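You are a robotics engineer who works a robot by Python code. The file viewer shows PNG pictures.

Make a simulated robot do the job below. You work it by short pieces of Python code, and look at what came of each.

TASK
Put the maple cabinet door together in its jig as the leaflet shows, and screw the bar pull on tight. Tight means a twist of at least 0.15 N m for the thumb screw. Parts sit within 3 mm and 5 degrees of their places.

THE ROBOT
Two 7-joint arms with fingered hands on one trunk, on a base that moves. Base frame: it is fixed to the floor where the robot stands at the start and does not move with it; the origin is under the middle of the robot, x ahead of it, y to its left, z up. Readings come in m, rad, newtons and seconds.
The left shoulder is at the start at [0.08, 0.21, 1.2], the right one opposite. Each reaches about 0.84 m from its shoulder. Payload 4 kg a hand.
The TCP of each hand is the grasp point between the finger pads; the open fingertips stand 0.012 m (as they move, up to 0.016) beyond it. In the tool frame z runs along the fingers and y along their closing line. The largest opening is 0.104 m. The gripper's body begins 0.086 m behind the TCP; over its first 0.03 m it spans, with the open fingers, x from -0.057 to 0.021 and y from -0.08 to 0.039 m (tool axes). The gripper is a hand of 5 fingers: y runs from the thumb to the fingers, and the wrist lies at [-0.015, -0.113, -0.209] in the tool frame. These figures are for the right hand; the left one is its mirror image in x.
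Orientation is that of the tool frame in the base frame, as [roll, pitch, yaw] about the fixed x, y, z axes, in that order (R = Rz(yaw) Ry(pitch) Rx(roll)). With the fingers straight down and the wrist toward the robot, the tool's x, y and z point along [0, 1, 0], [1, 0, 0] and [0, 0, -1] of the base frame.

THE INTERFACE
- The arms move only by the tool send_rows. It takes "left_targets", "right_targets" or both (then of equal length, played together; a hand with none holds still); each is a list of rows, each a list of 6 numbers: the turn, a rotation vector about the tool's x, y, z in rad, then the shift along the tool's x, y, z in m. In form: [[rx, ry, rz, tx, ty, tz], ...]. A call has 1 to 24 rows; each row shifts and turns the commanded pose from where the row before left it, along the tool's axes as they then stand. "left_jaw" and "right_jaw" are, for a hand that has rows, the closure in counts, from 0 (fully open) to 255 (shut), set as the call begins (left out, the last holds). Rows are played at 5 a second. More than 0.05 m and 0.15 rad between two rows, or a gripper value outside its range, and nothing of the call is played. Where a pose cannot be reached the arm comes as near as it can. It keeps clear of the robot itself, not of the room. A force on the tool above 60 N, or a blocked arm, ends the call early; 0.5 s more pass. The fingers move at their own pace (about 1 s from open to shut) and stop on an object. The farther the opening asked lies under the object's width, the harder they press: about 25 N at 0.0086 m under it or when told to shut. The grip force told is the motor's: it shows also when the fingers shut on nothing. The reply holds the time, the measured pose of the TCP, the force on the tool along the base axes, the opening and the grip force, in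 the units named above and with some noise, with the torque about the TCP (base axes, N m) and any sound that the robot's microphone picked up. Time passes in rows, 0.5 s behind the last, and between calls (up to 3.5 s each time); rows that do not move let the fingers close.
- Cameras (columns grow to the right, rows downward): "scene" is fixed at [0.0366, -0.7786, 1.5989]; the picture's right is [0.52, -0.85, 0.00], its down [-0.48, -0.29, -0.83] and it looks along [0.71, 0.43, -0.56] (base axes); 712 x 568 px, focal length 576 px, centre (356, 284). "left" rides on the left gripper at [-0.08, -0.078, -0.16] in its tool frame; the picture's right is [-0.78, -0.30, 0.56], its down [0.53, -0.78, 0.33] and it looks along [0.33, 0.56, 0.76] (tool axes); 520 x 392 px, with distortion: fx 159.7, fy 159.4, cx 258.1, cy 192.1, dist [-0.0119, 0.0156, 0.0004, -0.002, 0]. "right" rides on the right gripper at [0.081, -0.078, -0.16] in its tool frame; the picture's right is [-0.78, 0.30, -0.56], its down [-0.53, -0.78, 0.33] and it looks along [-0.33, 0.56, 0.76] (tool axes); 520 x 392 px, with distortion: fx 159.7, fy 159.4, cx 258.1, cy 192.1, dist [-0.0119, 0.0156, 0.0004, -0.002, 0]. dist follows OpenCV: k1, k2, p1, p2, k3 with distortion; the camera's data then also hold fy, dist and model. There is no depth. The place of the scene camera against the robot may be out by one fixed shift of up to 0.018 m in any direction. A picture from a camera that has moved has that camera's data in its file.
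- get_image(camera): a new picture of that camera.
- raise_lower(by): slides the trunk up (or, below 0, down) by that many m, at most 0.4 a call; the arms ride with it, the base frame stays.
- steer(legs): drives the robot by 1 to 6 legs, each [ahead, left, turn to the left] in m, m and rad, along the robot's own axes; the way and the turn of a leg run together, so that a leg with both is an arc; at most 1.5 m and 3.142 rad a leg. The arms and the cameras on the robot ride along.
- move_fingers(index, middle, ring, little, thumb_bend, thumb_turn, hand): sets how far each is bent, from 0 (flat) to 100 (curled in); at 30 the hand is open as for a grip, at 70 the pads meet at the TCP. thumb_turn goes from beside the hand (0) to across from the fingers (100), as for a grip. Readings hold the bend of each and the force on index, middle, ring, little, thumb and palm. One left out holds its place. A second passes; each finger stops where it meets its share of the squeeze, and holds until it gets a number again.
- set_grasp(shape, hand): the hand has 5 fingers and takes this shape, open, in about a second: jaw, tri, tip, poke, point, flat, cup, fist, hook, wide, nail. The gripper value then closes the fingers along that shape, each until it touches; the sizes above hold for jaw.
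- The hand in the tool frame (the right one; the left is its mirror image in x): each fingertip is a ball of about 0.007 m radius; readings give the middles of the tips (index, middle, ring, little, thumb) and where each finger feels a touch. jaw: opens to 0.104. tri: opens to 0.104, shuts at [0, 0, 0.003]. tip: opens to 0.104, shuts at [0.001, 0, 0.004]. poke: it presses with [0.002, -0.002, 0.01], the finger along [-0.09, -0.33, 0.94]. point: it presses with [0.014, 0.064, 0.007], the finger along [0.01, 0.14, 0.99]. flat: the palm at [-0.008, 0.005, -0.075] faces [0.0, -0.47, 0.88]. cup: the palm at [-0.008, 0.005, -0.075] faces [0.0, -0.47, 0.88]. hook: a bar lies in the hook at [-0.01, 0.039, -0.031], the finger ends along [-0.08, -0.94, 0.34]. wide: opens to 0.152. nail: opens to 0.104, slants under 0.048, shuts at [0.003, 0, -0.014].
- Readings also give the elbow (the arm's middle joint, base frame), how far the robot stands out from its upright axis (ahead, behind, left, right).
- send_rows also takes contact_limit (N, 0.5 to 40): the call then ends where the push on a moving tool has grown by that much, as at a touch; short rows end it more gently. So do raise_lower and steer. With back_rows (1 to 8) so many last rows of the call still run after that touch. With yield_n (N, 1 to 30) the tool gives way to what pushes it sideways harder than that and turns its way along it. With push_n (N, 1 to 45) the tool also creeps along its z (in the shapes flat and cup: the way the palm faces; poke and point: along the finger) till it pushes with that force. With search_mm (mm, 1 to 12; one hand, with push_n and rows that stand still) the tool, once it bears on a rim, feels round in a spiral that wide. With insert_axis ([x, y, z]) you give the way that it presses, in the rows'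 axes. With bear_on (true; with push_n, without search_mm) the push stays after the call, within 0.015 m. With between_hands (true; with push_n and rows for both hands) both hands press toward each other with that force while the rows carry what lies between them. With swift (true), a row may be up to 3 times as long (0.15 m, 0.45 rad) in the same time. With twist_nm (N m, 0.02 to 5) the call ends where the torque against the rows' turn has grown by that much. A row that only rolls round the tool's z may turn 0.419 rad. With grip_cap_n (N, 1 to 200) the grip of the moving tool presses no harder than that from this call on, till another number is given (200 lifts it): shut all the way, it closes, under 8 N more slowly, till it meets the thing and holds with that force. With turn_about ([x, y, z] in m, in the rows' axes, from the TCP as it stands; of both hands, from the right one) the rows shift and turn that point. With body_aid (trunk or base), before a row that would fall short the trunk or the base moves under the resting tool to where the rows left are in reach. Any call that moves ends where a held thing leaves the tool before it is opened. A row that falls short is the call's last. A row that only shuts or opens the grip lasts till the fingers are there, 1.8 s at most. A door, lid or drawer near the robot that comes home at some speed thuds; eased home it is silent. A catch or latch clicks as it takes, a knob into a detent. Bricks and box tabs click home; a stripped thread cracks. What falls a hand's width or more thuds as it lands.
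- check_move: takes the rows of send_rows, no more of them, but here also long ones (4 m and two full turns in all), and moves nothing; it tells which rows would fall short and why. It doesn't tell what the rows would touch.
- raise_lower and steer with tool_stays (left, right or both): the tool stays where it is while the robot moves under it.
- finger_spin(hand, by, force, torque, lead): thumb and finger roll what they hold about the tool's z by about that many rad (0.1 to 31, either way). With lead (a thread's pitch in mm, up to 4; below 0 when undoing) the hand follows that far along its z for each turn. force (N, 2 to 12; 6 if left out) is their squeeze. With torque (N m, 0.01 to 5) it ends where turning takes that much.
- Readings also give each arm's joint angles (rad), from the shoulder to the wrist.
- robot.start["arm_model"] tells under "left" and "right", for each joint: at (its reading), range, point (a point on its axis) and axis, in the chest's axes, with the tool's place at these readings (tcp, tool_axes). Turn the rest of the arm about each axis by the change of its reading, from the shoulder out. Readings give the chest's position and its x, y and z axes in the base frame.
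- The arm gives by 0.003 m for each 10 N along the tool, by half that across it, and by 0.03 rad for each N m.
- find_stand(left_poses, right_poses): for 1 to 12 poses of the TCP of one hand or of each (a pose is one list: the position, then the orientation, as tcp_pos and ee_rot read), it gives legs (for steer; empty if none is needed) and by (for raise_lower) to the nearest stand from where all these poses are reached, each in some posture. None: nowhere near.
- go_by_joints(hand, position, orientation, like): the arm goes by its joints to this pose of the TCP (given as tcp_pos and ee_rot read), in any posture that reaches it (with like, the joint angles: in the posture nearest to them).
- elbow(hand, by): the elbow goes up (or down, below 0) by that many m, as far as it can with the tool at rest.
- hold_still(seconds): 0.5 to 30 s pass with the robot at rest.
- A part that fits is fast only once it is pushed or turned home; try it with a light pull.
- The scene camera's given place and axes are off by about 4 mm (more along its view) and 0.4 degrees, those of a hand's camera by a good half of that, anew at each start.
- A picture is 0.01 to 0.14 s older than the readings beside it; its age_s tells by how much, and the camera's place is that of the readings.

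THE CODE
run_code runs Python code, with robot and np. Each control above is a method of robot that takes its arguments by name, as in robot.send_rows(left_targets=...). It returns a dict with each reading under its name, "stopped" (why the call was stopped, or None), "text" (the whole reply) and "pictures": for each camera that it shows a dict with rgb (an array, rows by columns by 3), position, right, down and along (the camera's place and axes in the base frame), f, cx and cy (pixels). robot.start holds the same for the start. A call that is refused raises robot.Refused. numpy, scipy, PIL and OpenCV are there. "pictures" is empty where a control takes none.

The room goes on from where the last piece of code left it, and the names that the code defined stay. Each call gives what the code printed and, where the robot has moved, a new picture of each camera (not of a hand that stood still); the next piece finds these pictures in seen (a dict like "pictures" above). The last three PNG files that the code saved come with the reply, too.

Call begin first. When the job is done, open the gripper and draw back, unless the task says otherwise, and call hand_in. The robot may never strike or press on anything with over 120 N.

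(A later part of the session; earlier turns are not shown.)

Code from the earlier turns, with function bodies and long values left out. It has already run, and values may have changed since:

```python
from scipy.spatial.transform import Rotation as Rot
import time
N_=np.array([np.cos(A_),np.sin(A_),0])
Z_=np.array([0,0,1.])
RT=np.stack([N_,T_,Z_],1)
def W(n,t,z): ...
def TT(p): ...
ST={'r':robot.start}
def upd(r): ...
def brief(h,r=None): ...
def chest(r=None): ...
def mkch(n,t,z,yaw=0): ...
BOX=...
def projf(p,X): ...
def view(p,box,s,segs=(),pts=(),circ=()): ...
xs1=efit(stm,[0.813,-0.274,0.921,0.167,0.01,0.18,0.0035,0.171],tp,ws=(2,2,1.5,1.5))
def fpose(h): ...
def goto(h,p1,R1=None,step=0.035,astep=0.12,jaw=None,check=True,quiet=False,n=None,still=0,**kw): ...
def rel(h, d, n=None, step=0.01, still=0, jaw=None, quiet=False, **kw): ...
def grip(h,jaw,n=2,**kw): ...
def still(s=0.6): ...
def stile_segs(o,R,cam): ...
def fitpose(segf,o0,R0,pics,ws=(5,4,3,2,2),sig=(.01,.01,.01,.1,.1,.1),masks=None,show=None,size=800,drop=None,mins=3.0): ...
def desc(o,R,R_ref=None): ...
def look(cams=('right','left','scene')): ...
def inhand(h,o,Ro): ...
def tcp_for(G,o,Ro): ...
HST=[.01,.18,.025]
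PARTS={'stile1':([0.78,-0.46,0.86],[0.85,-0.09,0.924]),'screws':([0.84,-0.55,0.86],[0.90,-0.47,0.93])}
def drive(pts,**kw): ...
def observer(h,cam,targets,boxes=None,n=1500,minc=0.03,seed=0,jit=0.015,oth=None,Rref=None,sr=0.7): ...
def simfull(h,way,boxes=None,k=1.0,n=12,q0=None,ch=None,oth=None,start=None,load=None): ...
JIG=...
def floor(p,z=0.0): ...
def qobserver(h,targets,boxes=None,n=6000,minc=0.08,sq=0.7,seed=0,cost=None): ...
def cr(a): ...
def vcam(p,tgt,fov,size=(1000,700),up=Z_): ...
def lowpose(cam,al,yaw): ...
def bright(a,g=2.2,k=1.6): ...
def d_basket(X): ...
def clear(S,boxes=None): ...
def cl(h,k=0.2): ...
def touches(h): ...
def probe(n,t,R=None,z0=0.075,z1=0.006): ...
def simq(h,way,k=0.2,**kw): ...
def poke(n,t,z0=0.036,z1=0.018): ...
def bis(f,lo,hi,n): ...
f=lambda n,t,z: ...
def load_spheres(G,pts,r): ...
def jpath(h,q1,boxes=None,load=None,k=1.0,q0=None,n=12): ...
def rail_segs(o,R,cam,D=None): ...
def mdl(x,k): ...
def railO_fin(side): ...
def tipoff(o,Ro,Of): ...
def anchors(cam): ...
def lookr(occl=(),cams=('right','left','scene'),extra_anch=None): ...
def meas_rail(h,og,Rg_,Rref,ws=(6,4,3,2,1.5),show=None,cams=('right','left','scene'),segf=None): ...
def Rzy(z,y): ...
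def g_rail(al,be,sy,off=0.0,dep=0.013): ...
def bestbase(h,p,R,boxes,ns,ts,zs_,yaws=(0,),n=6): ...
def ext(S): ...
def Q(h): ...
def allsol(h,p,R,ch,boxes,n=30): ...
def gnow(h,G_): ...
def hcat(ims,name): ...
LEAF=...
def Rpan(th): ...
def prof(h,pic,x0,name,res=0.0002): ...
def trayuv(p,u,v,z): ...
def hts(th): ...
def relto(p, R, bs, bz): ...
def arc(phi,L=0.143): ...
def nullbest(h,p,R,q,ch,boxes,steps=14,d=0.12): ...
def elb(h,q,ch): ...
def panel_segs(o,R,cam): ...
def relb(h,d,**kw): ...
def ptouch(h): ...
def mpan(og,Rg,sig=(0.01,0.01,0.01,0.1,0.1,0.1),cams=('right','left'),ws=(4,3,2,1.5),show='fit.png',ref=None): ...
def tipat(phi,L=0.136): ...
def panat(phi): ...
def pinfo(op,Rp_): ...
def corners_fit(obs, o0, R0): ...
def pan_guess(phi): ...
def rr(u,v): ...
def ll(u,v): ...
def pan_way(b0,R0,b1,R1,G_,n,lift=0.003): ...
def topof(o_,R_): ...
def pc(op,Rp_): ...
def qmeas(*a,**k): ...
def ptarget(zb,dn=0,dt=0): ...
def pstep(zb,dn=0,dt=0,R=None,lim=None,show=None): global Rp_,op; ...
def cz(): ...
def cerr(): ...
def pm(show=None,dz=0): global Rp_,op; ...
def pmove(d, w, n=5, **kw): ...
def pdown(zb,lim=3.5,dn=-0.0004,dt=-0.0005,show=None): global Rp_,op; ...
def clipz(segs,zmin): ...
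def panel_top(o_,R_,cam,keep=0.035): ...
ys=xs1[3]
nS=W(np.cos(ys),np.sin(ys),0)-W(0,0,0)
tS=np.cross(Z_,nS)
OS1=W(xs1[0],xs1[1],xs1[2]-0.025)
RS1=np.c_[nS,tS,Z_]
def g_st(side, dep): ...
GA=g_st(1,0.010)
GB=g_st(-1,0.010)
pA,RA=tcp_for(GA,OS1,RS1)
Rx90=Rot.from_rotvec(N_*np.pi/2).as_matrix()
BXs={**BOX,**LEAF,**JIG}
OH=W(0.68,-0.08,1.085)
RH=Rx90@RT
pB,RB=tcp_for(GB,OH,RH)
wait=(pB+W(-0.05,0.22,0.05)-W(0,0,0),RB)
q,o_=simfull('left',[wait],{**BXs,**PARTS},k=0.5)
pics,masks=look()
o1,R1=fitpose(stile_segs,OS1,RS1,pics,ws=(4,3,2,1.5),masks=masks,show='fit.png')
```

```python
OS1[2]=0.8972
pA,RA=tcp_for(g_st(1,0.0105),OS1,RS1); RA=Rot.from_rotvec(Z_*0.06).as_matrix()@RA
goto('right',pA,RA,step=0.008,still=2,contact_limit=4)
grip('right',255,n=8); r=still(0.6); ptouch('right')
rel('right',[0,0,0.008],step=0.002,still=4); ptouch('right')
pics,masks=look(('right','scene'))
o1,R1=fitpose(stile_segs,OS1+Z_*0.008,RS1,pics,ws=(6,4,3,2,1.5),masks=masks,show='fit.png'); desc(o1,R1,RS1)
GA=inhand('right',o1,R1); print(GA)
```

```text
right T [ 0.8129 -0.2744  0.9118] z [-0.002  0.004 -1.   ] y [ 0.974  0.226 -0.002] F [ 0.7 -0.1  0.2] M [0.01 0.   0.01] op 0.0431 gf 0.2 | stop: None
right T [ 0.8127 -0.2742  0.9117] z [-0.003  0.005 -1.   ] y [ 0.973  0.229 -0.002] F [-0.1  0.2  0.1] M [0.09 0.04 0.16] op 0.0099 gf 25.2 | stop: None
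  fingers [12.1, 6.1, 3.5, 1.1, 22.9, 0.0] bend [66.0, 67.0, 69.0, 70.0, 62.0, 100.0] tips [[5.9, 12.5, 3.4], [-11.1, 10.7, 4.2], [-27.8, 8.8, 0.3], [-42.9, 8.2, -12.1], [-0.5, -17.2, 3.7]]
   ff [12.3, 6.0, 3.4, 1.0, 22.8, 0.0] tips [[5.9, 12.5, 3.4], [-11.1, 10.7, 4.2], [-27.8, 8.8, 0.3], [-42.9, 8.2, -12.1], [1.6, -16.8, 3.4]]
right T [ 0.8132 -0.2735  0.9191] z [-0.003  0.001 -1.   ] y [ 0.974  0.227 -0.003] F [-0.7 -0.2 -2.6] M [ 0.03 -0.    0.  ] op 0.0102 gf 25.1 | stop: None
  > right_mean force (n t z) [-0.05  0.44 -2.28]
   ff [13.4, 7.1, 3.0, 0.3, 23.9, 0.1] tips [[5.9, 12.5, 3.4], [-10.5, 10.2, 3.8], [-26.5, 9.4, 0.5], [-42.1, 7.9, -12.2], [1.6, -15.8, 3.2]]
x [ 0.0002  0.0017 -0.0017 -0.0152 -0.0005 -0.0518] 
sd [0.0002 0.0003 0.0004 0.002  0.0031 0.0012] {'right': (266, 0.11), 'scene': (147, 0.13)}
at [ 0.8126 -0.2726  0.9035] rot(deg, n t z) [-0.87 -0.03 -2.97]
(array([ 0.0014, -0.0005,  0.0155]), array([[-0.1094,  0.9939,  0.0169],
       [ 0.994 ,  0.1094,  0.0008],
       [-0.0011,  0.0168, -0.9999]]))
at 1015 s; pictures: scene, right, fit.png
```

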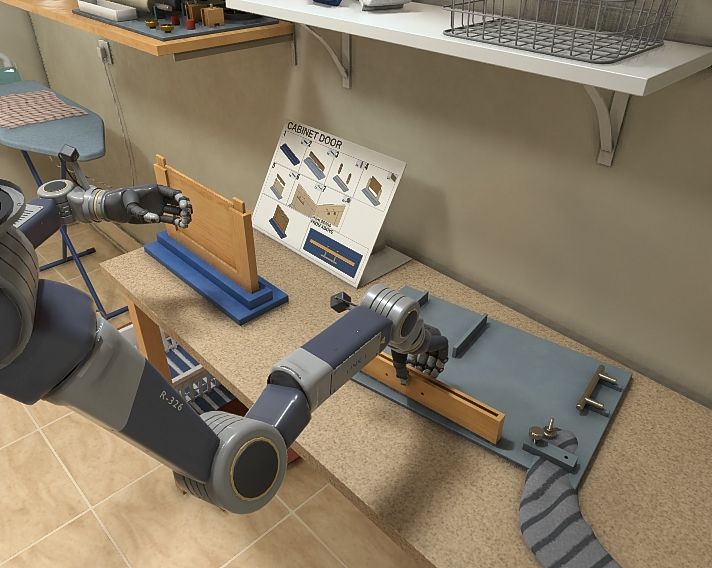

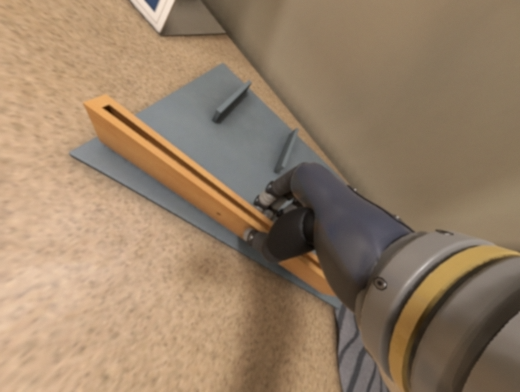

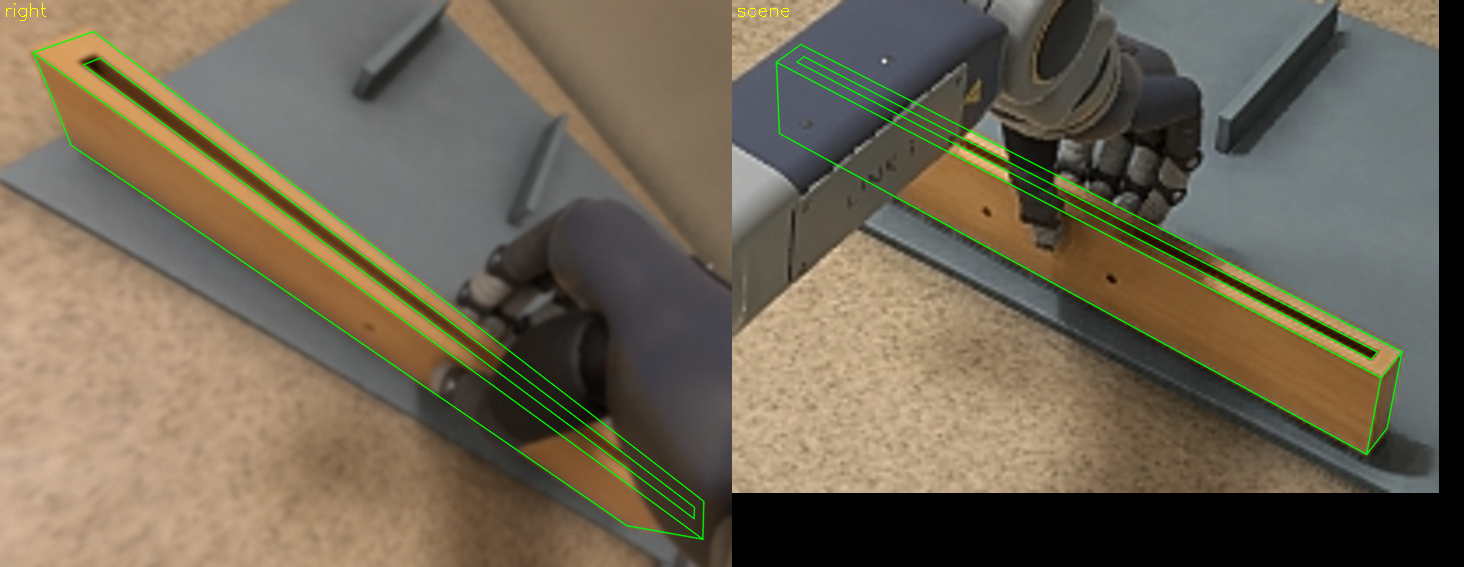

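```python
LS=load_spheres(GA,[[0,y,0] for y in np.linspace(-0.165,0.165,12)],0.028)
rel('right',[0,0,0.06],step=0.015,quiet=True)
way=[tcp_for(GA,W(0.69,-0.18,1.06),RT)]
for a in (30,60,90):
    way.append(tcp_for(GA,W(0.69,-0.18+a/90*0.07,1.07),Rot.from_rotvec(N_*np.radians(a)).as_matrix()@RT))
OH=W(0.69,-0.09,1.05)
way.append(tcp_for(GA,OH,RH))
PARTS.pop('panel',None); st1=PARTS.pop('stile1',None); PARTS['tray']=([0.76,-0.6,0.86],[1.15,-0.02,0.893])
q,o_=simfull('right',way,{**BXs,**PARTS},k=0.2,load=LS,n=5)
if o_[:,2].max()<0.002:
    for w_ in way: goto('right',*w_,step=0.015,astep=0.05,quiet=True)
r=still(0.8); brief('right'); ptouch('right')
pics,masks=look()
o1,R1=fitpose(stile_segs,*gnow('right',GA),pics,ws=(8,6,4,3,2,1.5),masks=masks,show='fit.png'); desc(o1,R1,RH)
print(inhand('right',o1,R1))
```

```text
sim [ 0.35  0.55 -0.76  1.79  0.18 -1.56  0.4 ] clear (0.056, 'screws') other 0.140 err 0.0000 jm 0.44
  sim [ 0.49  0.38 -0.58  1.78  0.61 -1.31  0.3 ] clear (0.09, 'tray') other 0.126 err 0.0000 jm 0.50
  sim [ 0.55  0.22 -0.46  1.59  1.16 -1.1   0.05] clear (0.037, 'table') other 0.136 err 0.0000 jm 0.75
  sim [ 0.47  0.17 -0.41  1.24  1.84 -1.03 -0.32] clear (0.015, 'table') other 0.191 err 0.0000 jm 0.94
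  sim [ 0.42  0.18 -0.43  1.17  1.91 -0.99 -0.42] clear (-0.005, 'table') other 0.206 err 0.0001 jm 0.95
right T [ 0.6903 -0.1064  1.0466] z [-0.003  1.     0.016] y [0.994 0.002 0.106] F [ 0.1 -0.4 -1.9] M [-0.08 -0.01  0.01] op 0.0095 gf 24.7 | stop: None
   ff [15.1, 6.4, 1.0, 0.0, 20.8, 0.0] tips [[2.2, 13.1, 3.9], [-9.7, 10.0, 4.5], [-27.4, 5.7, 0.2], [-41.3, 7.0, -11.8], [2.2, -15.9, 2.0]]
x [ 0.0086  0.0115  0.0008  0.0644 -0.0105  0.0929] 
sd [0.0004 0.0007 0.0003 0.005  0.0032 0.0066] {'right': (126, 0.72), 'left': (19, 0.99), 'scene': (135, 0.36)}
at [ 0.6985 -0.079   1.0495] rot(deg, n t z) [ 3.65 -0.43  5.47]
(array([0.0011, 0.0082, 0.027 ]), array([[-0.0969,  0.9937, -0.0565],
       [ 0.9911,  0.1016,  0.0865],
       [ 0.0917, -0.0476, -0.9947]]))
at 1029 s; pictures: scene, right, fit.png
```

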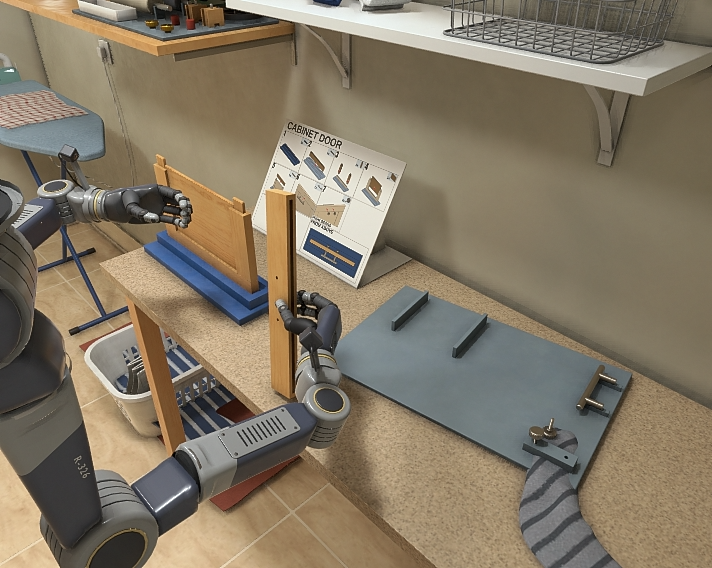

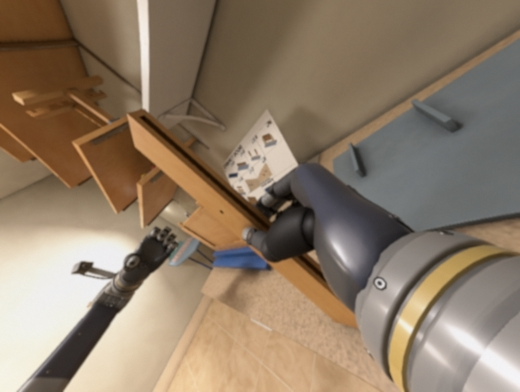

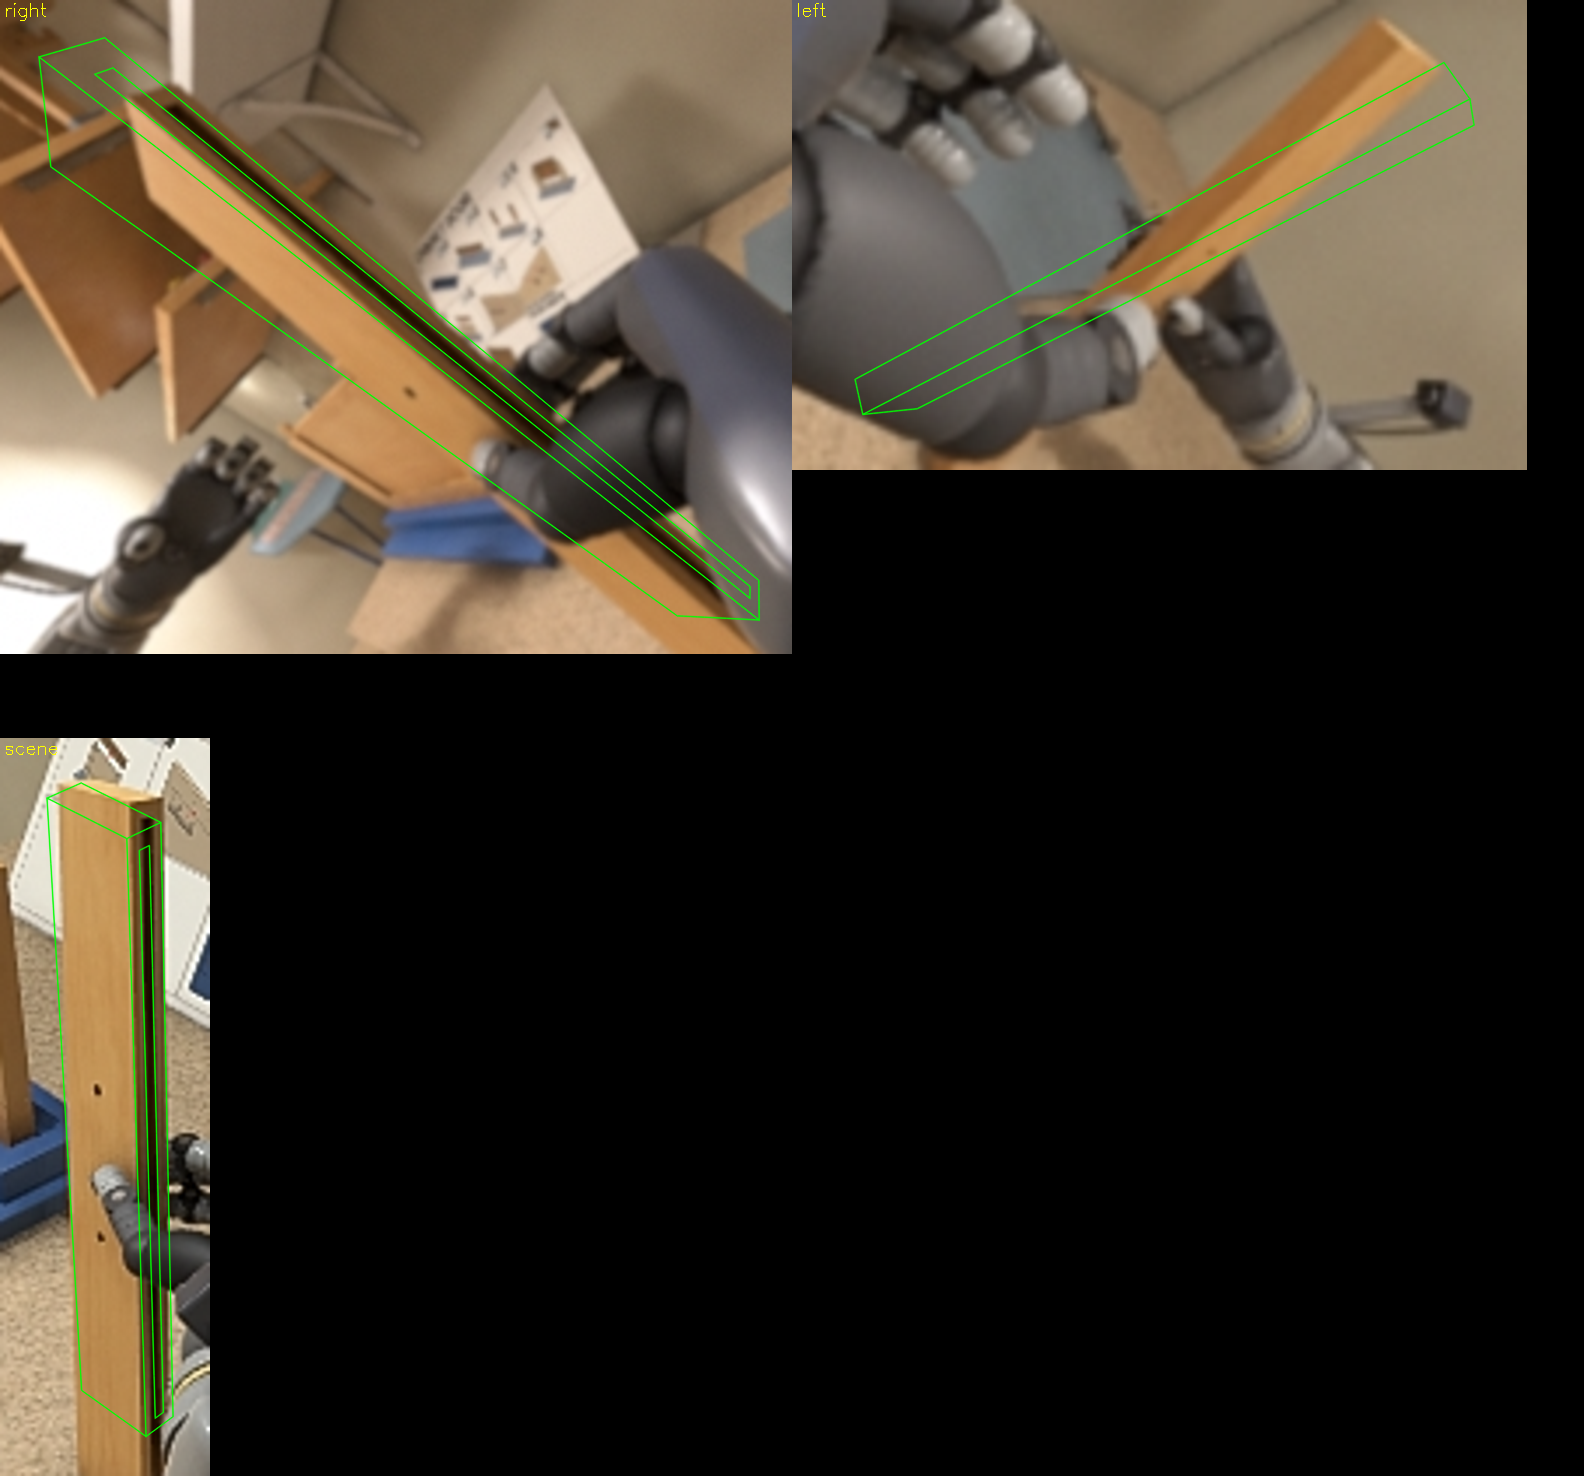

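```python
a=view(pics['scene'],(250,180,330,410),4); b=view(pics['right'],(110,95,370,335),3.8)
hcat([a,b],'a.png')
r=ST['r']; print(r['right_finger forces'],RT.T@np.array(r['right_ft_force']))
```

```text
[15.1, 6.4, 1.0, 0.0, 20.8, 0.0] [ 0.1028 -0.3866 -1.9   ]
at 1029 s; pictures: a.png
```

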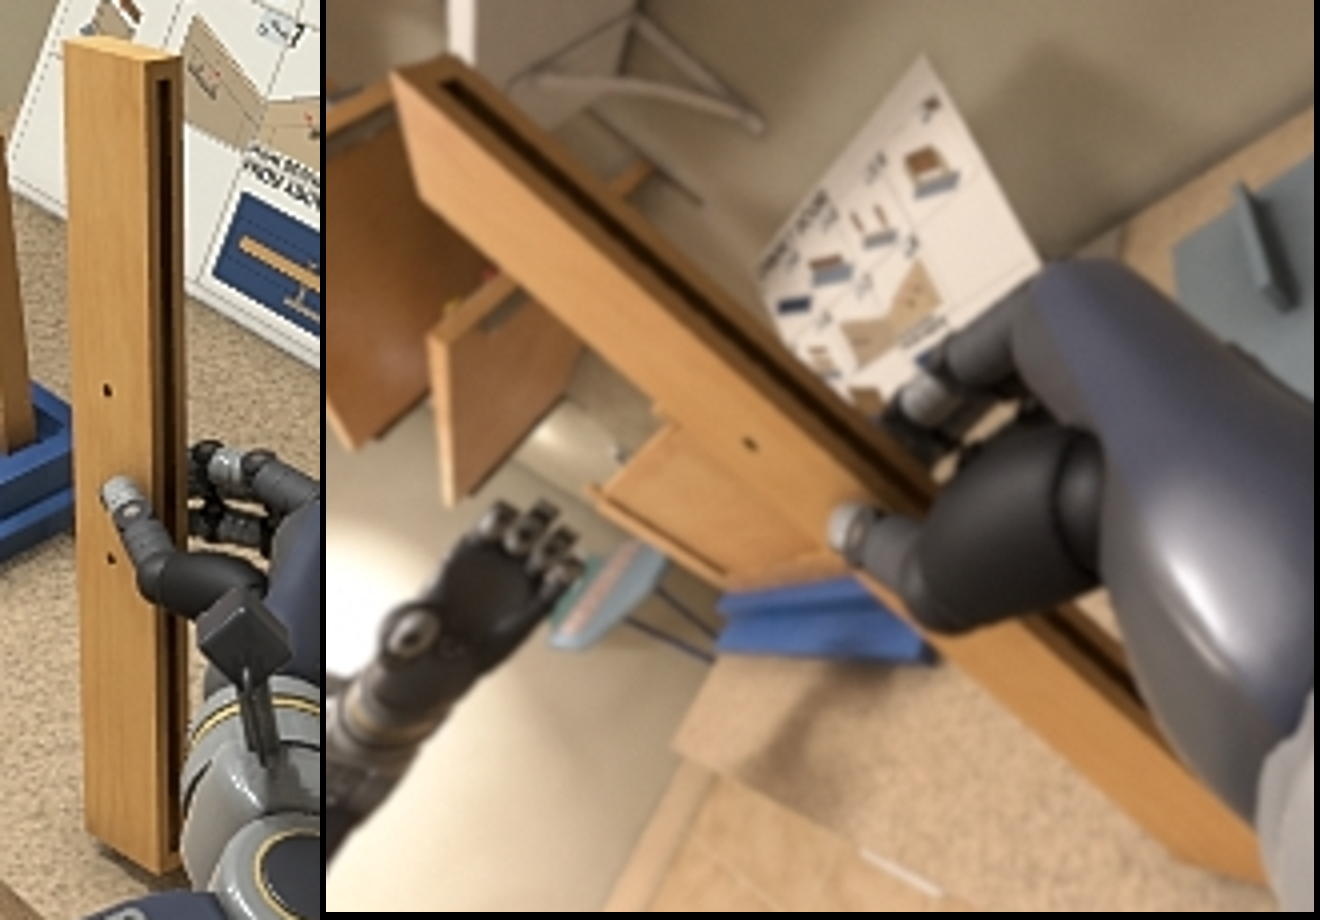

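```python
def ss(u,v): return (250+u/4-0.5,180+v/4-0.5)
def rr(u,v): return (110+(u-326)/3.8-0.5,95+v/3.8-0.5)
S_,R_c=pics['scene'],pics['right']
obs=[(S_,ss(65,43),(-.01,.18,-.025)),(S_,ss(146,62),(-.01,.18,.025)),(S_,ss(181,57),(.01,.18,.025)),(S_,ss(87,829),(-.01,-.18,-.025)),(S_,ss(160,874),(-.01,-.18,.025)),
     (S_,ss(106,390),(-.01,.038,-.002)),(S_,ss(111,558),(-.01,-.038,-.002)),
     (R_c,rr(392,73),(-.01,.18,.025)),(R_c,rr(450,53),(.01,.18,.025)),(R_c,rr(422,198),(-.01,.18,-.025)),(R_c,rr(748,443),(-.01,.038,-.002))]
o1,R1=corners_fit(obs,OH,RH); desc(o1,R1,RH)
o1,R1=fitpose(stile_segs,o1,R1,pics,ws=(3,2,1.5),masks=masks,show='fit.png'); desc(o1,R1,RH)
GA=inhand('right',o1,R1); print(GA)
def sinfo(h,o_,R_):
    G_=inhand(h,o_,R_); loc=(np.array(ST['r'][h+'_fingertips'])-G_[0])@G_[1]; print(h,'tips in stile frame',np.round(loc*1000,1).tolist()); return G_
sinfo('right',o1,R1); print([np.round(TT(o1+R1@np.array([0,-.18,z])),4) for z in (-.025,.025)])
```

```text
res [-0.6 -0.4 -1.3  0.1  0.2 -0.3  0.3  0.1 -0.6 -0.1  0.3  0.4  0.2  0.4 -1.1  0.1  1.8  0.3 -0.4 -1.1  0.4 -0.2]
at [ 0.6907 -0.0902  1.046 ] rot(deg, n t z) [-8.69  9.99  0.68]
x [-0.0009 -0.0006  0.0005  0.0041  0.0103  0.0381] 
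sd [0.0002 0.0003 0.0002 0.0022 0.0012 0.0032] {'right': (272, 0.22), 'left': (62, 0.42), 'scene': (185, 0.15)}
at [ 0.6898 -0.0909  1.0466] rot(deg, n t z) [-8.65 10.41  2.92]
(array([-0.0007, -0.0009,  0.0152]), array([[-0.2877,  0.9453,  0.1535],
       [ 0.9572,  0.2788,  0.0775],
       [ 0.0304,  0.1692, -0.9851]]))
right tips in stile frame [[12.2, 4.7, 12.6], [12.7, -7.3, 10.0], [13.5, -25.9, 11.1], [18.4, -40.8, 20.9], [-15.6, -3.7, 12.2]]
[array([ 0.6564, -0.0939,  0.868 ]), array([ 0.6597, -0.1433,  0.8752])]
at 1029 s; pictures: fit.png
```

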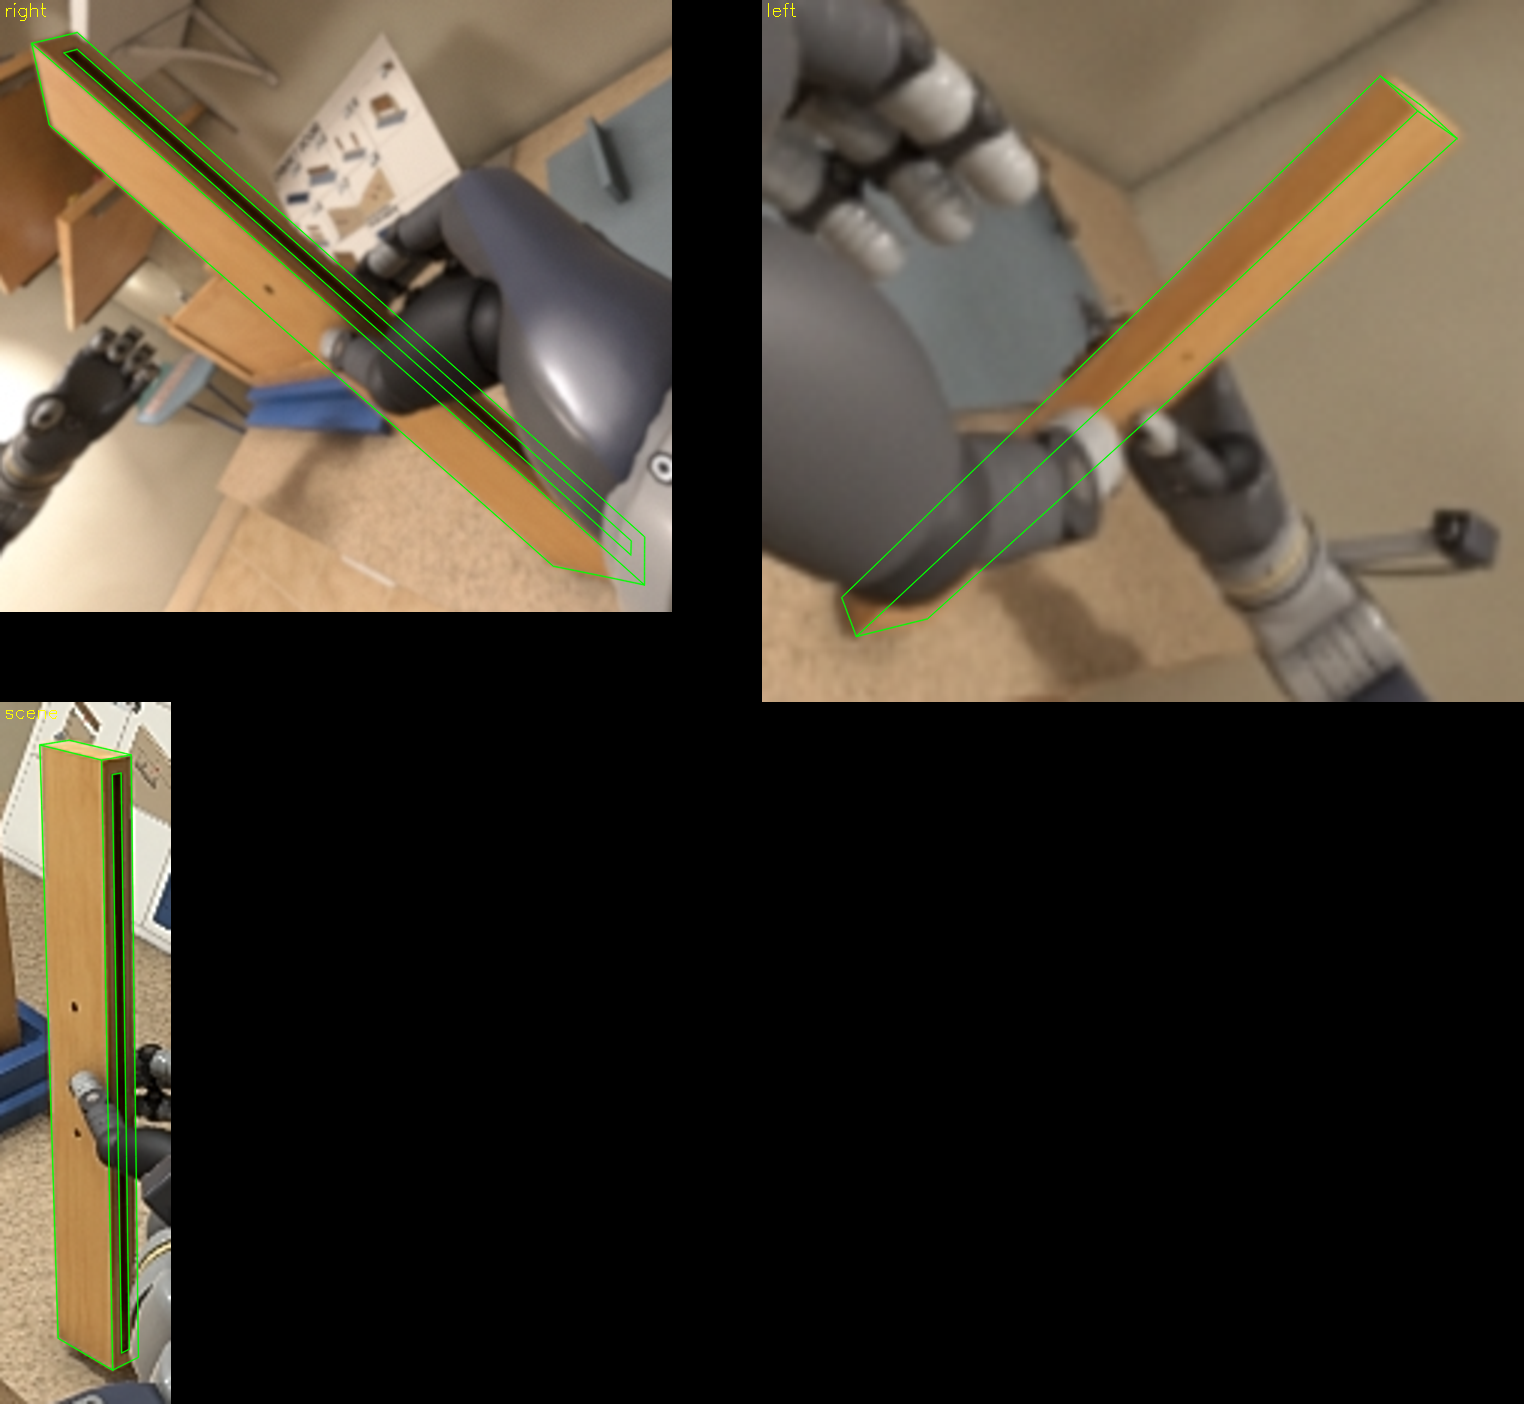

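```python
def g_st2(dep,yaw,off=0.0):
    Rt=Rzy([0,0,1],[1,0,0])@Rot.from_rotvec([0,0,yaw]).as_matrix(); pt=np.array([0,off,-(0.025-dep)]); return (-Rt.T@pt,Rt.T)
GB=g_st2(0.0115,0.08,0.001); print(GB)
pB,RB=tcp_for(GB,o1,R1); print(TT(pB),(RT.T@RB).T)
way=[(pB-0.05*RB[:,2],RB)]
q,o_=simfull('left',way,{**BXs,**PARTS},k=0.5)
if o_[0,0]>0.03 and o_[0,2]<0.002: goto('left',*way[0],step=0.02,still=2)
pics,masks=look()
o2,R2=fitpose(stile_segs,o1,R1,pics,ws=(6,4,3,2,1.5),masks=masks,show='fit.png'); desc(o2,R2,RH); sinfo('right',o2,R2); sinfo('left',o2,R2)
```

```text
(array([ 0.001 , -0.0001,  0.0135]), array([[ 0.0799, -0.9968,  0.    ],
       [ 0.9968,  0.0799,  0.    ],
       [ 0.    ,  0.    ,  1.    ]]))
[ 0.6891 -0.0774  1.0456] [[-0.0971 -0.1506 -0.9838]
 [ 0.9932  0.049  -0.1055]
 [ 0.0641 -0.9874  0.1448]]
  sim [ 0.94  0.16 -0.97  1.2   1.99 -0.93 -0.22] clear (0.055, 'rrail') other 0.054 err 0.0000 jm 0.53
left T [ 0.6842 -0.0294  1.0375] z [ 0.058 -0.988  0.143] y [ 0.994  0.043 -0.104] F [-0.2  0.   0.1] M [ 0.   -0.01 -0.01] op 0.0428 gf 0.1 | stop: None
  > right_mean force (n t z) [ 0.31  0.16 -2.22]
x [-0.0014  0.0008 -0.0036 -0.0012 -0.0239 -0.1626] 
sd [0.0002 0.0003 0.0004 0.0026 0.0013 0.0053] {'right': (119, 0.72), 'left': (62, 0.73), 'scene': (115, 0.84)}
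at [ 0.6884 -0.0901  1.043 ] rot(deg, n t z) [-7.88  9.72 -6.46]
right tips in stile frame [[12.8, 12.9, 13.2], [16.5, -4.5, 9.4], [19.0, -20.9, 9.5], [23.1, -36.5, 20.3], [-12.8, -0.3, 15.7]]
left tips in stile frame [[18.4, 8.8, -61.6], [19.5, -6.9, -60.4], [20.1, -24.4, -64.5], [21.7, -38.4, -75.8], [-38.7, -1.8, -53.1]]
at 1032 s; pictures: scene, left, fit.png
```

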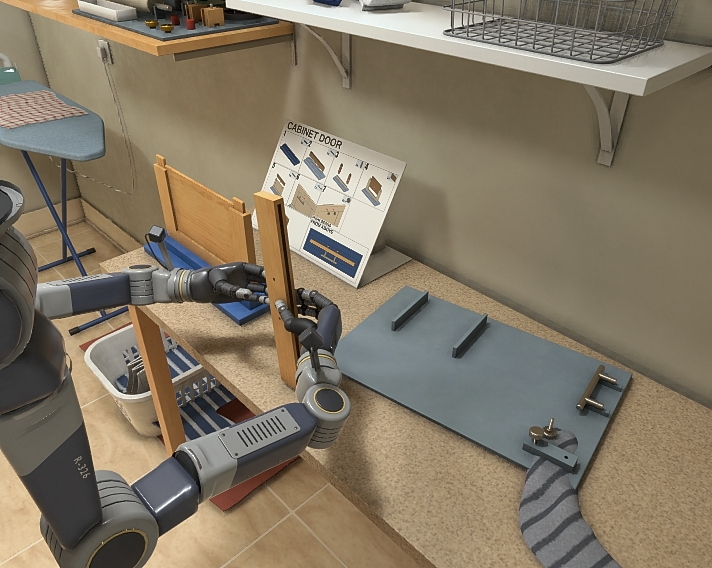

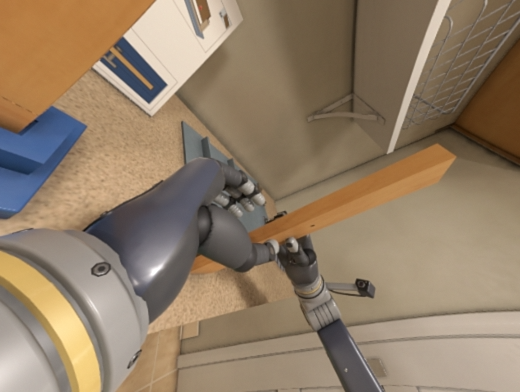

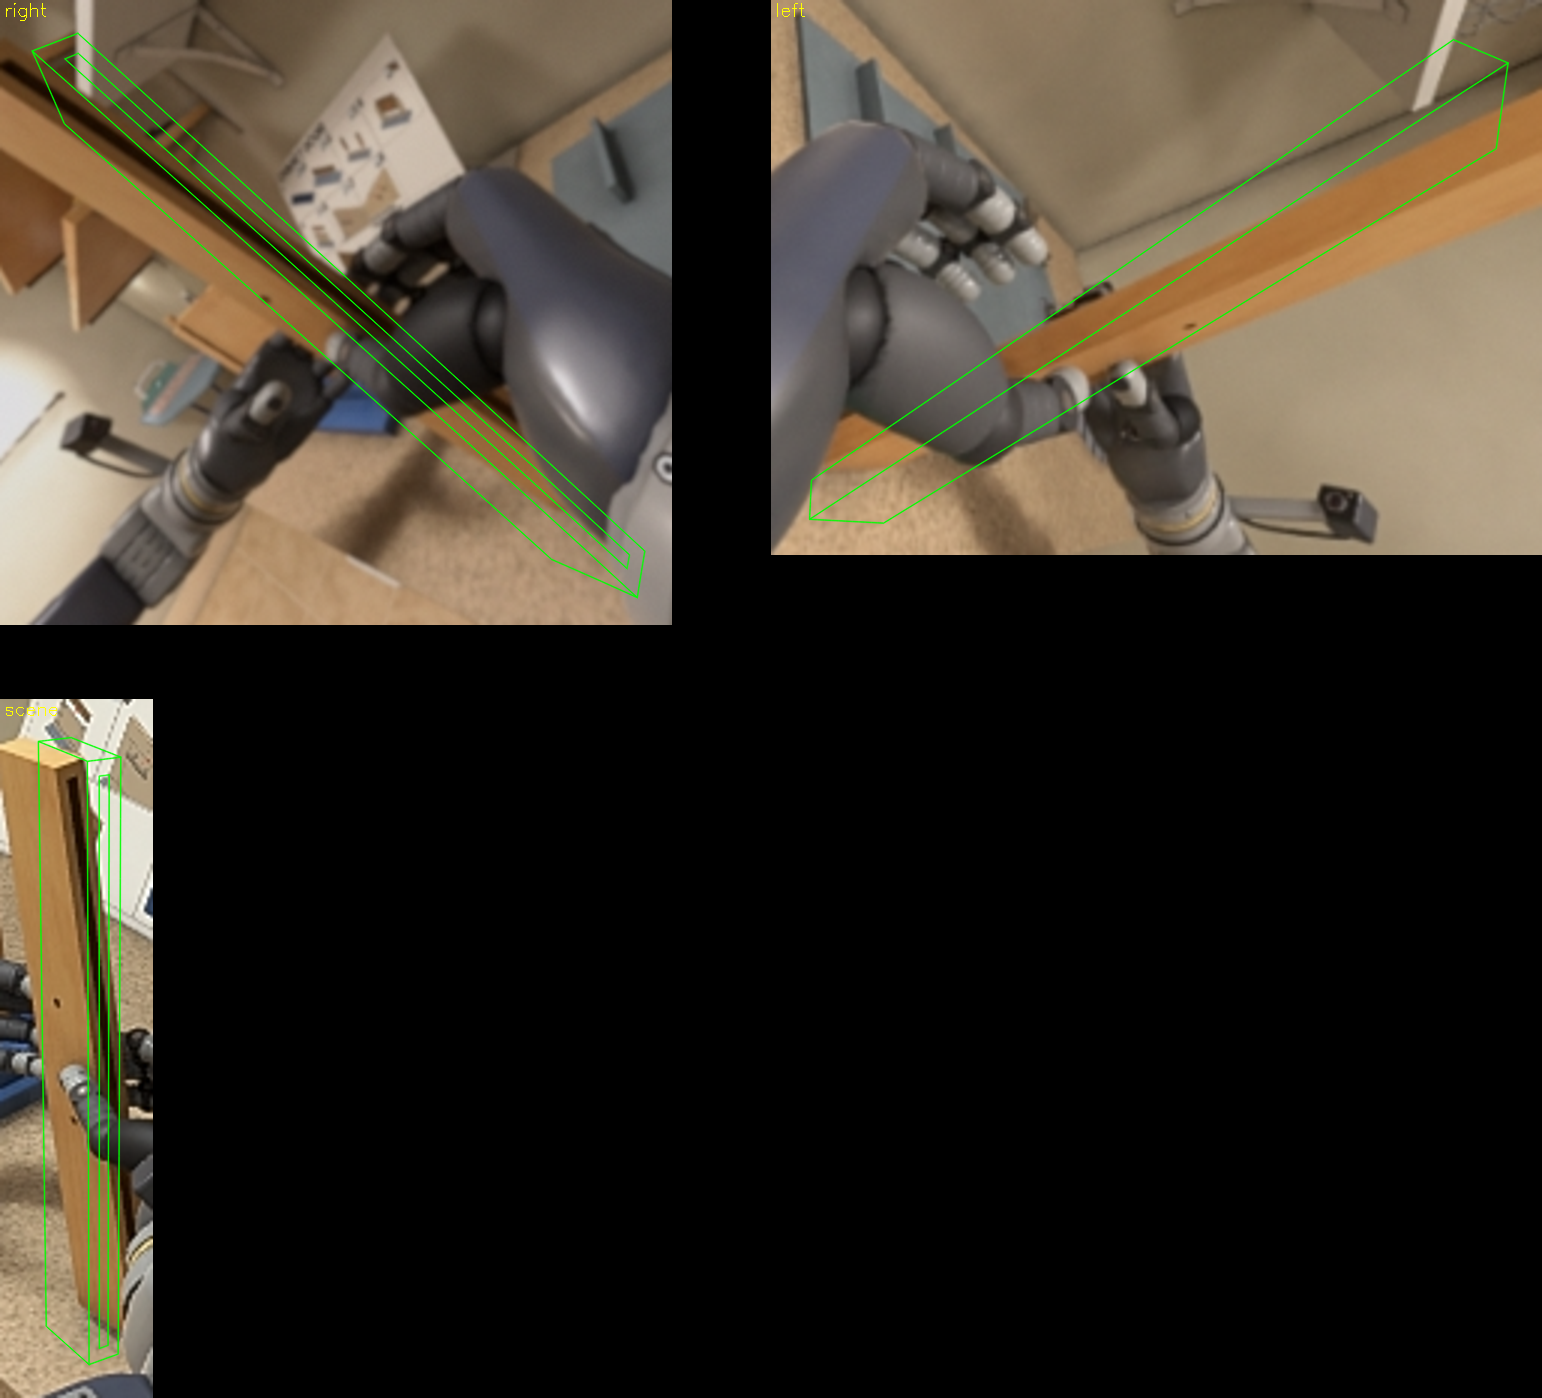

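```python
from scipy.ndimage import gaussian_filter
def gradimgs(pics,masks,s=1.2):
    out={}
    for k,p in pics.items():
        im=p['rgb'].astype(np.float32); im=np.dstack([im.mean(2),im[...,0]-im[...,2]])
        gx=np.dstack([gaussian_filter(im[...,i],s,order=(0,1)) for i in range(2)]); gy=np.dstack([gaussian_filter(im[...,i],s,order=(1,0)) for i in range(2)])
        out[k]=(gx,gy,masks[k])
    return out
def escore(segf,o_,R_,pics,GI,n=14):
    tot=0
    for k,p in pics.items():
        segs=[s for s in segf(o_,R_,p['position']) if s is not None and np.linalg.norm(np.array(s[0])-np.array(s[1]))>0.015]
        if not segs: continue
        f=np.linspace(0.03,0.97,n)[:,None]
        X=np.vstack([np.array(s[0])*(1-f)+np.array(s[1])*f for s in segs]); D=np.repeat([np.array(s[1])-np.array(s[0]) for s in segs],n,0)
        Wt=np.minimum(np.linalg.norm(D,axis=1),0.12)
        uv=projf(p,X); d=projf(p,X+0.001*D/np.linalg.norm(D,axis=1)[:,None])-uv; d/=np.linalg.norm(d,axis=1)[:,None]+1e-9
        gx,gy,m=GI[k]; u=np.round(uv[:,0]).astype(int); v=np.round(uv[:,1]).astype(int)
        ok=(u>=0)&(u<gx.shape[1])&(v>=0)&(v<gx.shape[0]); u,v,d,Wt=u[ok],v[ok],d[ok],Wt[ok]
        g=np.linalg.norm(gx[v,u]*(-d[:,1:2])+gy[v,u]*d[:,0:1],axis=1)
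        tot+=(np.minimum(g,6)*Wt*(m[v,u]>0)).sum()
    return tot
def track(h,G_,segf,cams=('right','left','scene'),rz=(-16,16,2),ry=(-12,12,3),rx=(-4,4,4),ref=None,show='fit.png',lk=None,ws=(4,3,2,1.5)):
    pics,masks=(lk or look)(cams) if lk is None else lk()
    GI=gradimgs(pics,masks); p,R=fpose(h); res=[]
    for a in np.arange(rz[0],rz[1]+.1,rz[2]):
        for b in np.arange(ry[0],ry[1]+.1,ry[2]):
            for c in np.arange(rx[0],rx[1]+.1,rx[2]):
                Rr=Rot.from_rotvec(np.radians([c,b,a])).as_matrix()
                o_,R_=p+R@Rr@G_[0],R@Rr@G_[1]
                res.append((escore(segf,o_,R_,pics,GI),a,b,c,o_,R_))
    res.sort(key=lambda x:-x[0]); print([(round(x[0],1),)+tuple(x[1:4]) for x in res[:3]])
    o_,R_=fitpose(segf,res[0][4],res[0][5],pics,ws=ws,masks=masks,show=show); desc(o_,R_,ref); return o_,R_
print(masks['right'].dtype,masks['right'].mean())
t0=time.time()
o2,R2=track('right',GA,stile_segs,ref=RH); print(time.time()-t0)
GA2=sinfo('right',o2,R2); sinfo('left',o2,R2); print(GA2)
```

```text
uint8 0.7351942700156986
[(np.float64(81.0), np.float64(-10.0), np.float64(3.0), np.float64(0.0)), (np.float64(75.0), np.float64(-10.0), np.float64(3.0), np.float64(-4.0)), (np.float64(74.4), np.float64(-8.0), np.float64(0.0), np.float64(4.0))]
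x [-0.0022 -0.0009  0.0011 -0.0159  0.0167 -0.0282] 
sd [0.0001 0.0003 0.0002 0.0021 0.001  0.0027] {'right': (254, 0.2), 'left': (129, 0.3), 'scene': (165, 0.19)}
at [ 0.6881 -0.0922  1.0484] rot(deg, n t z) [-6.75  1.41  1.01]
4.970054388046265
right tips in stile frame [[13.3, 6.1, 11.9], [14.8, -11.8, 8.7], [14.7, -28.4, 9.1], [15.1, -44.1, 20.5], [-14.1, -3.0, 11.3]]
left tips in stile frame [[27.2, -0.8, -61.7], [25.7, -16.4, -60.3], [24.1, -34.0, -64.1], [25.0, -48.3, -75.0], [-31.5, -2.4, -60.2]]
(array([ 0.0013, -0.0029,  0.0143]), array([[-0.1319,  0.9826,  0.1311],
       [ 0.9912,  0.1291,  0.0297],
       [ 0.0122,  0.1338, -0.9909]]))
at 1032 s; pictures: fit.png
```

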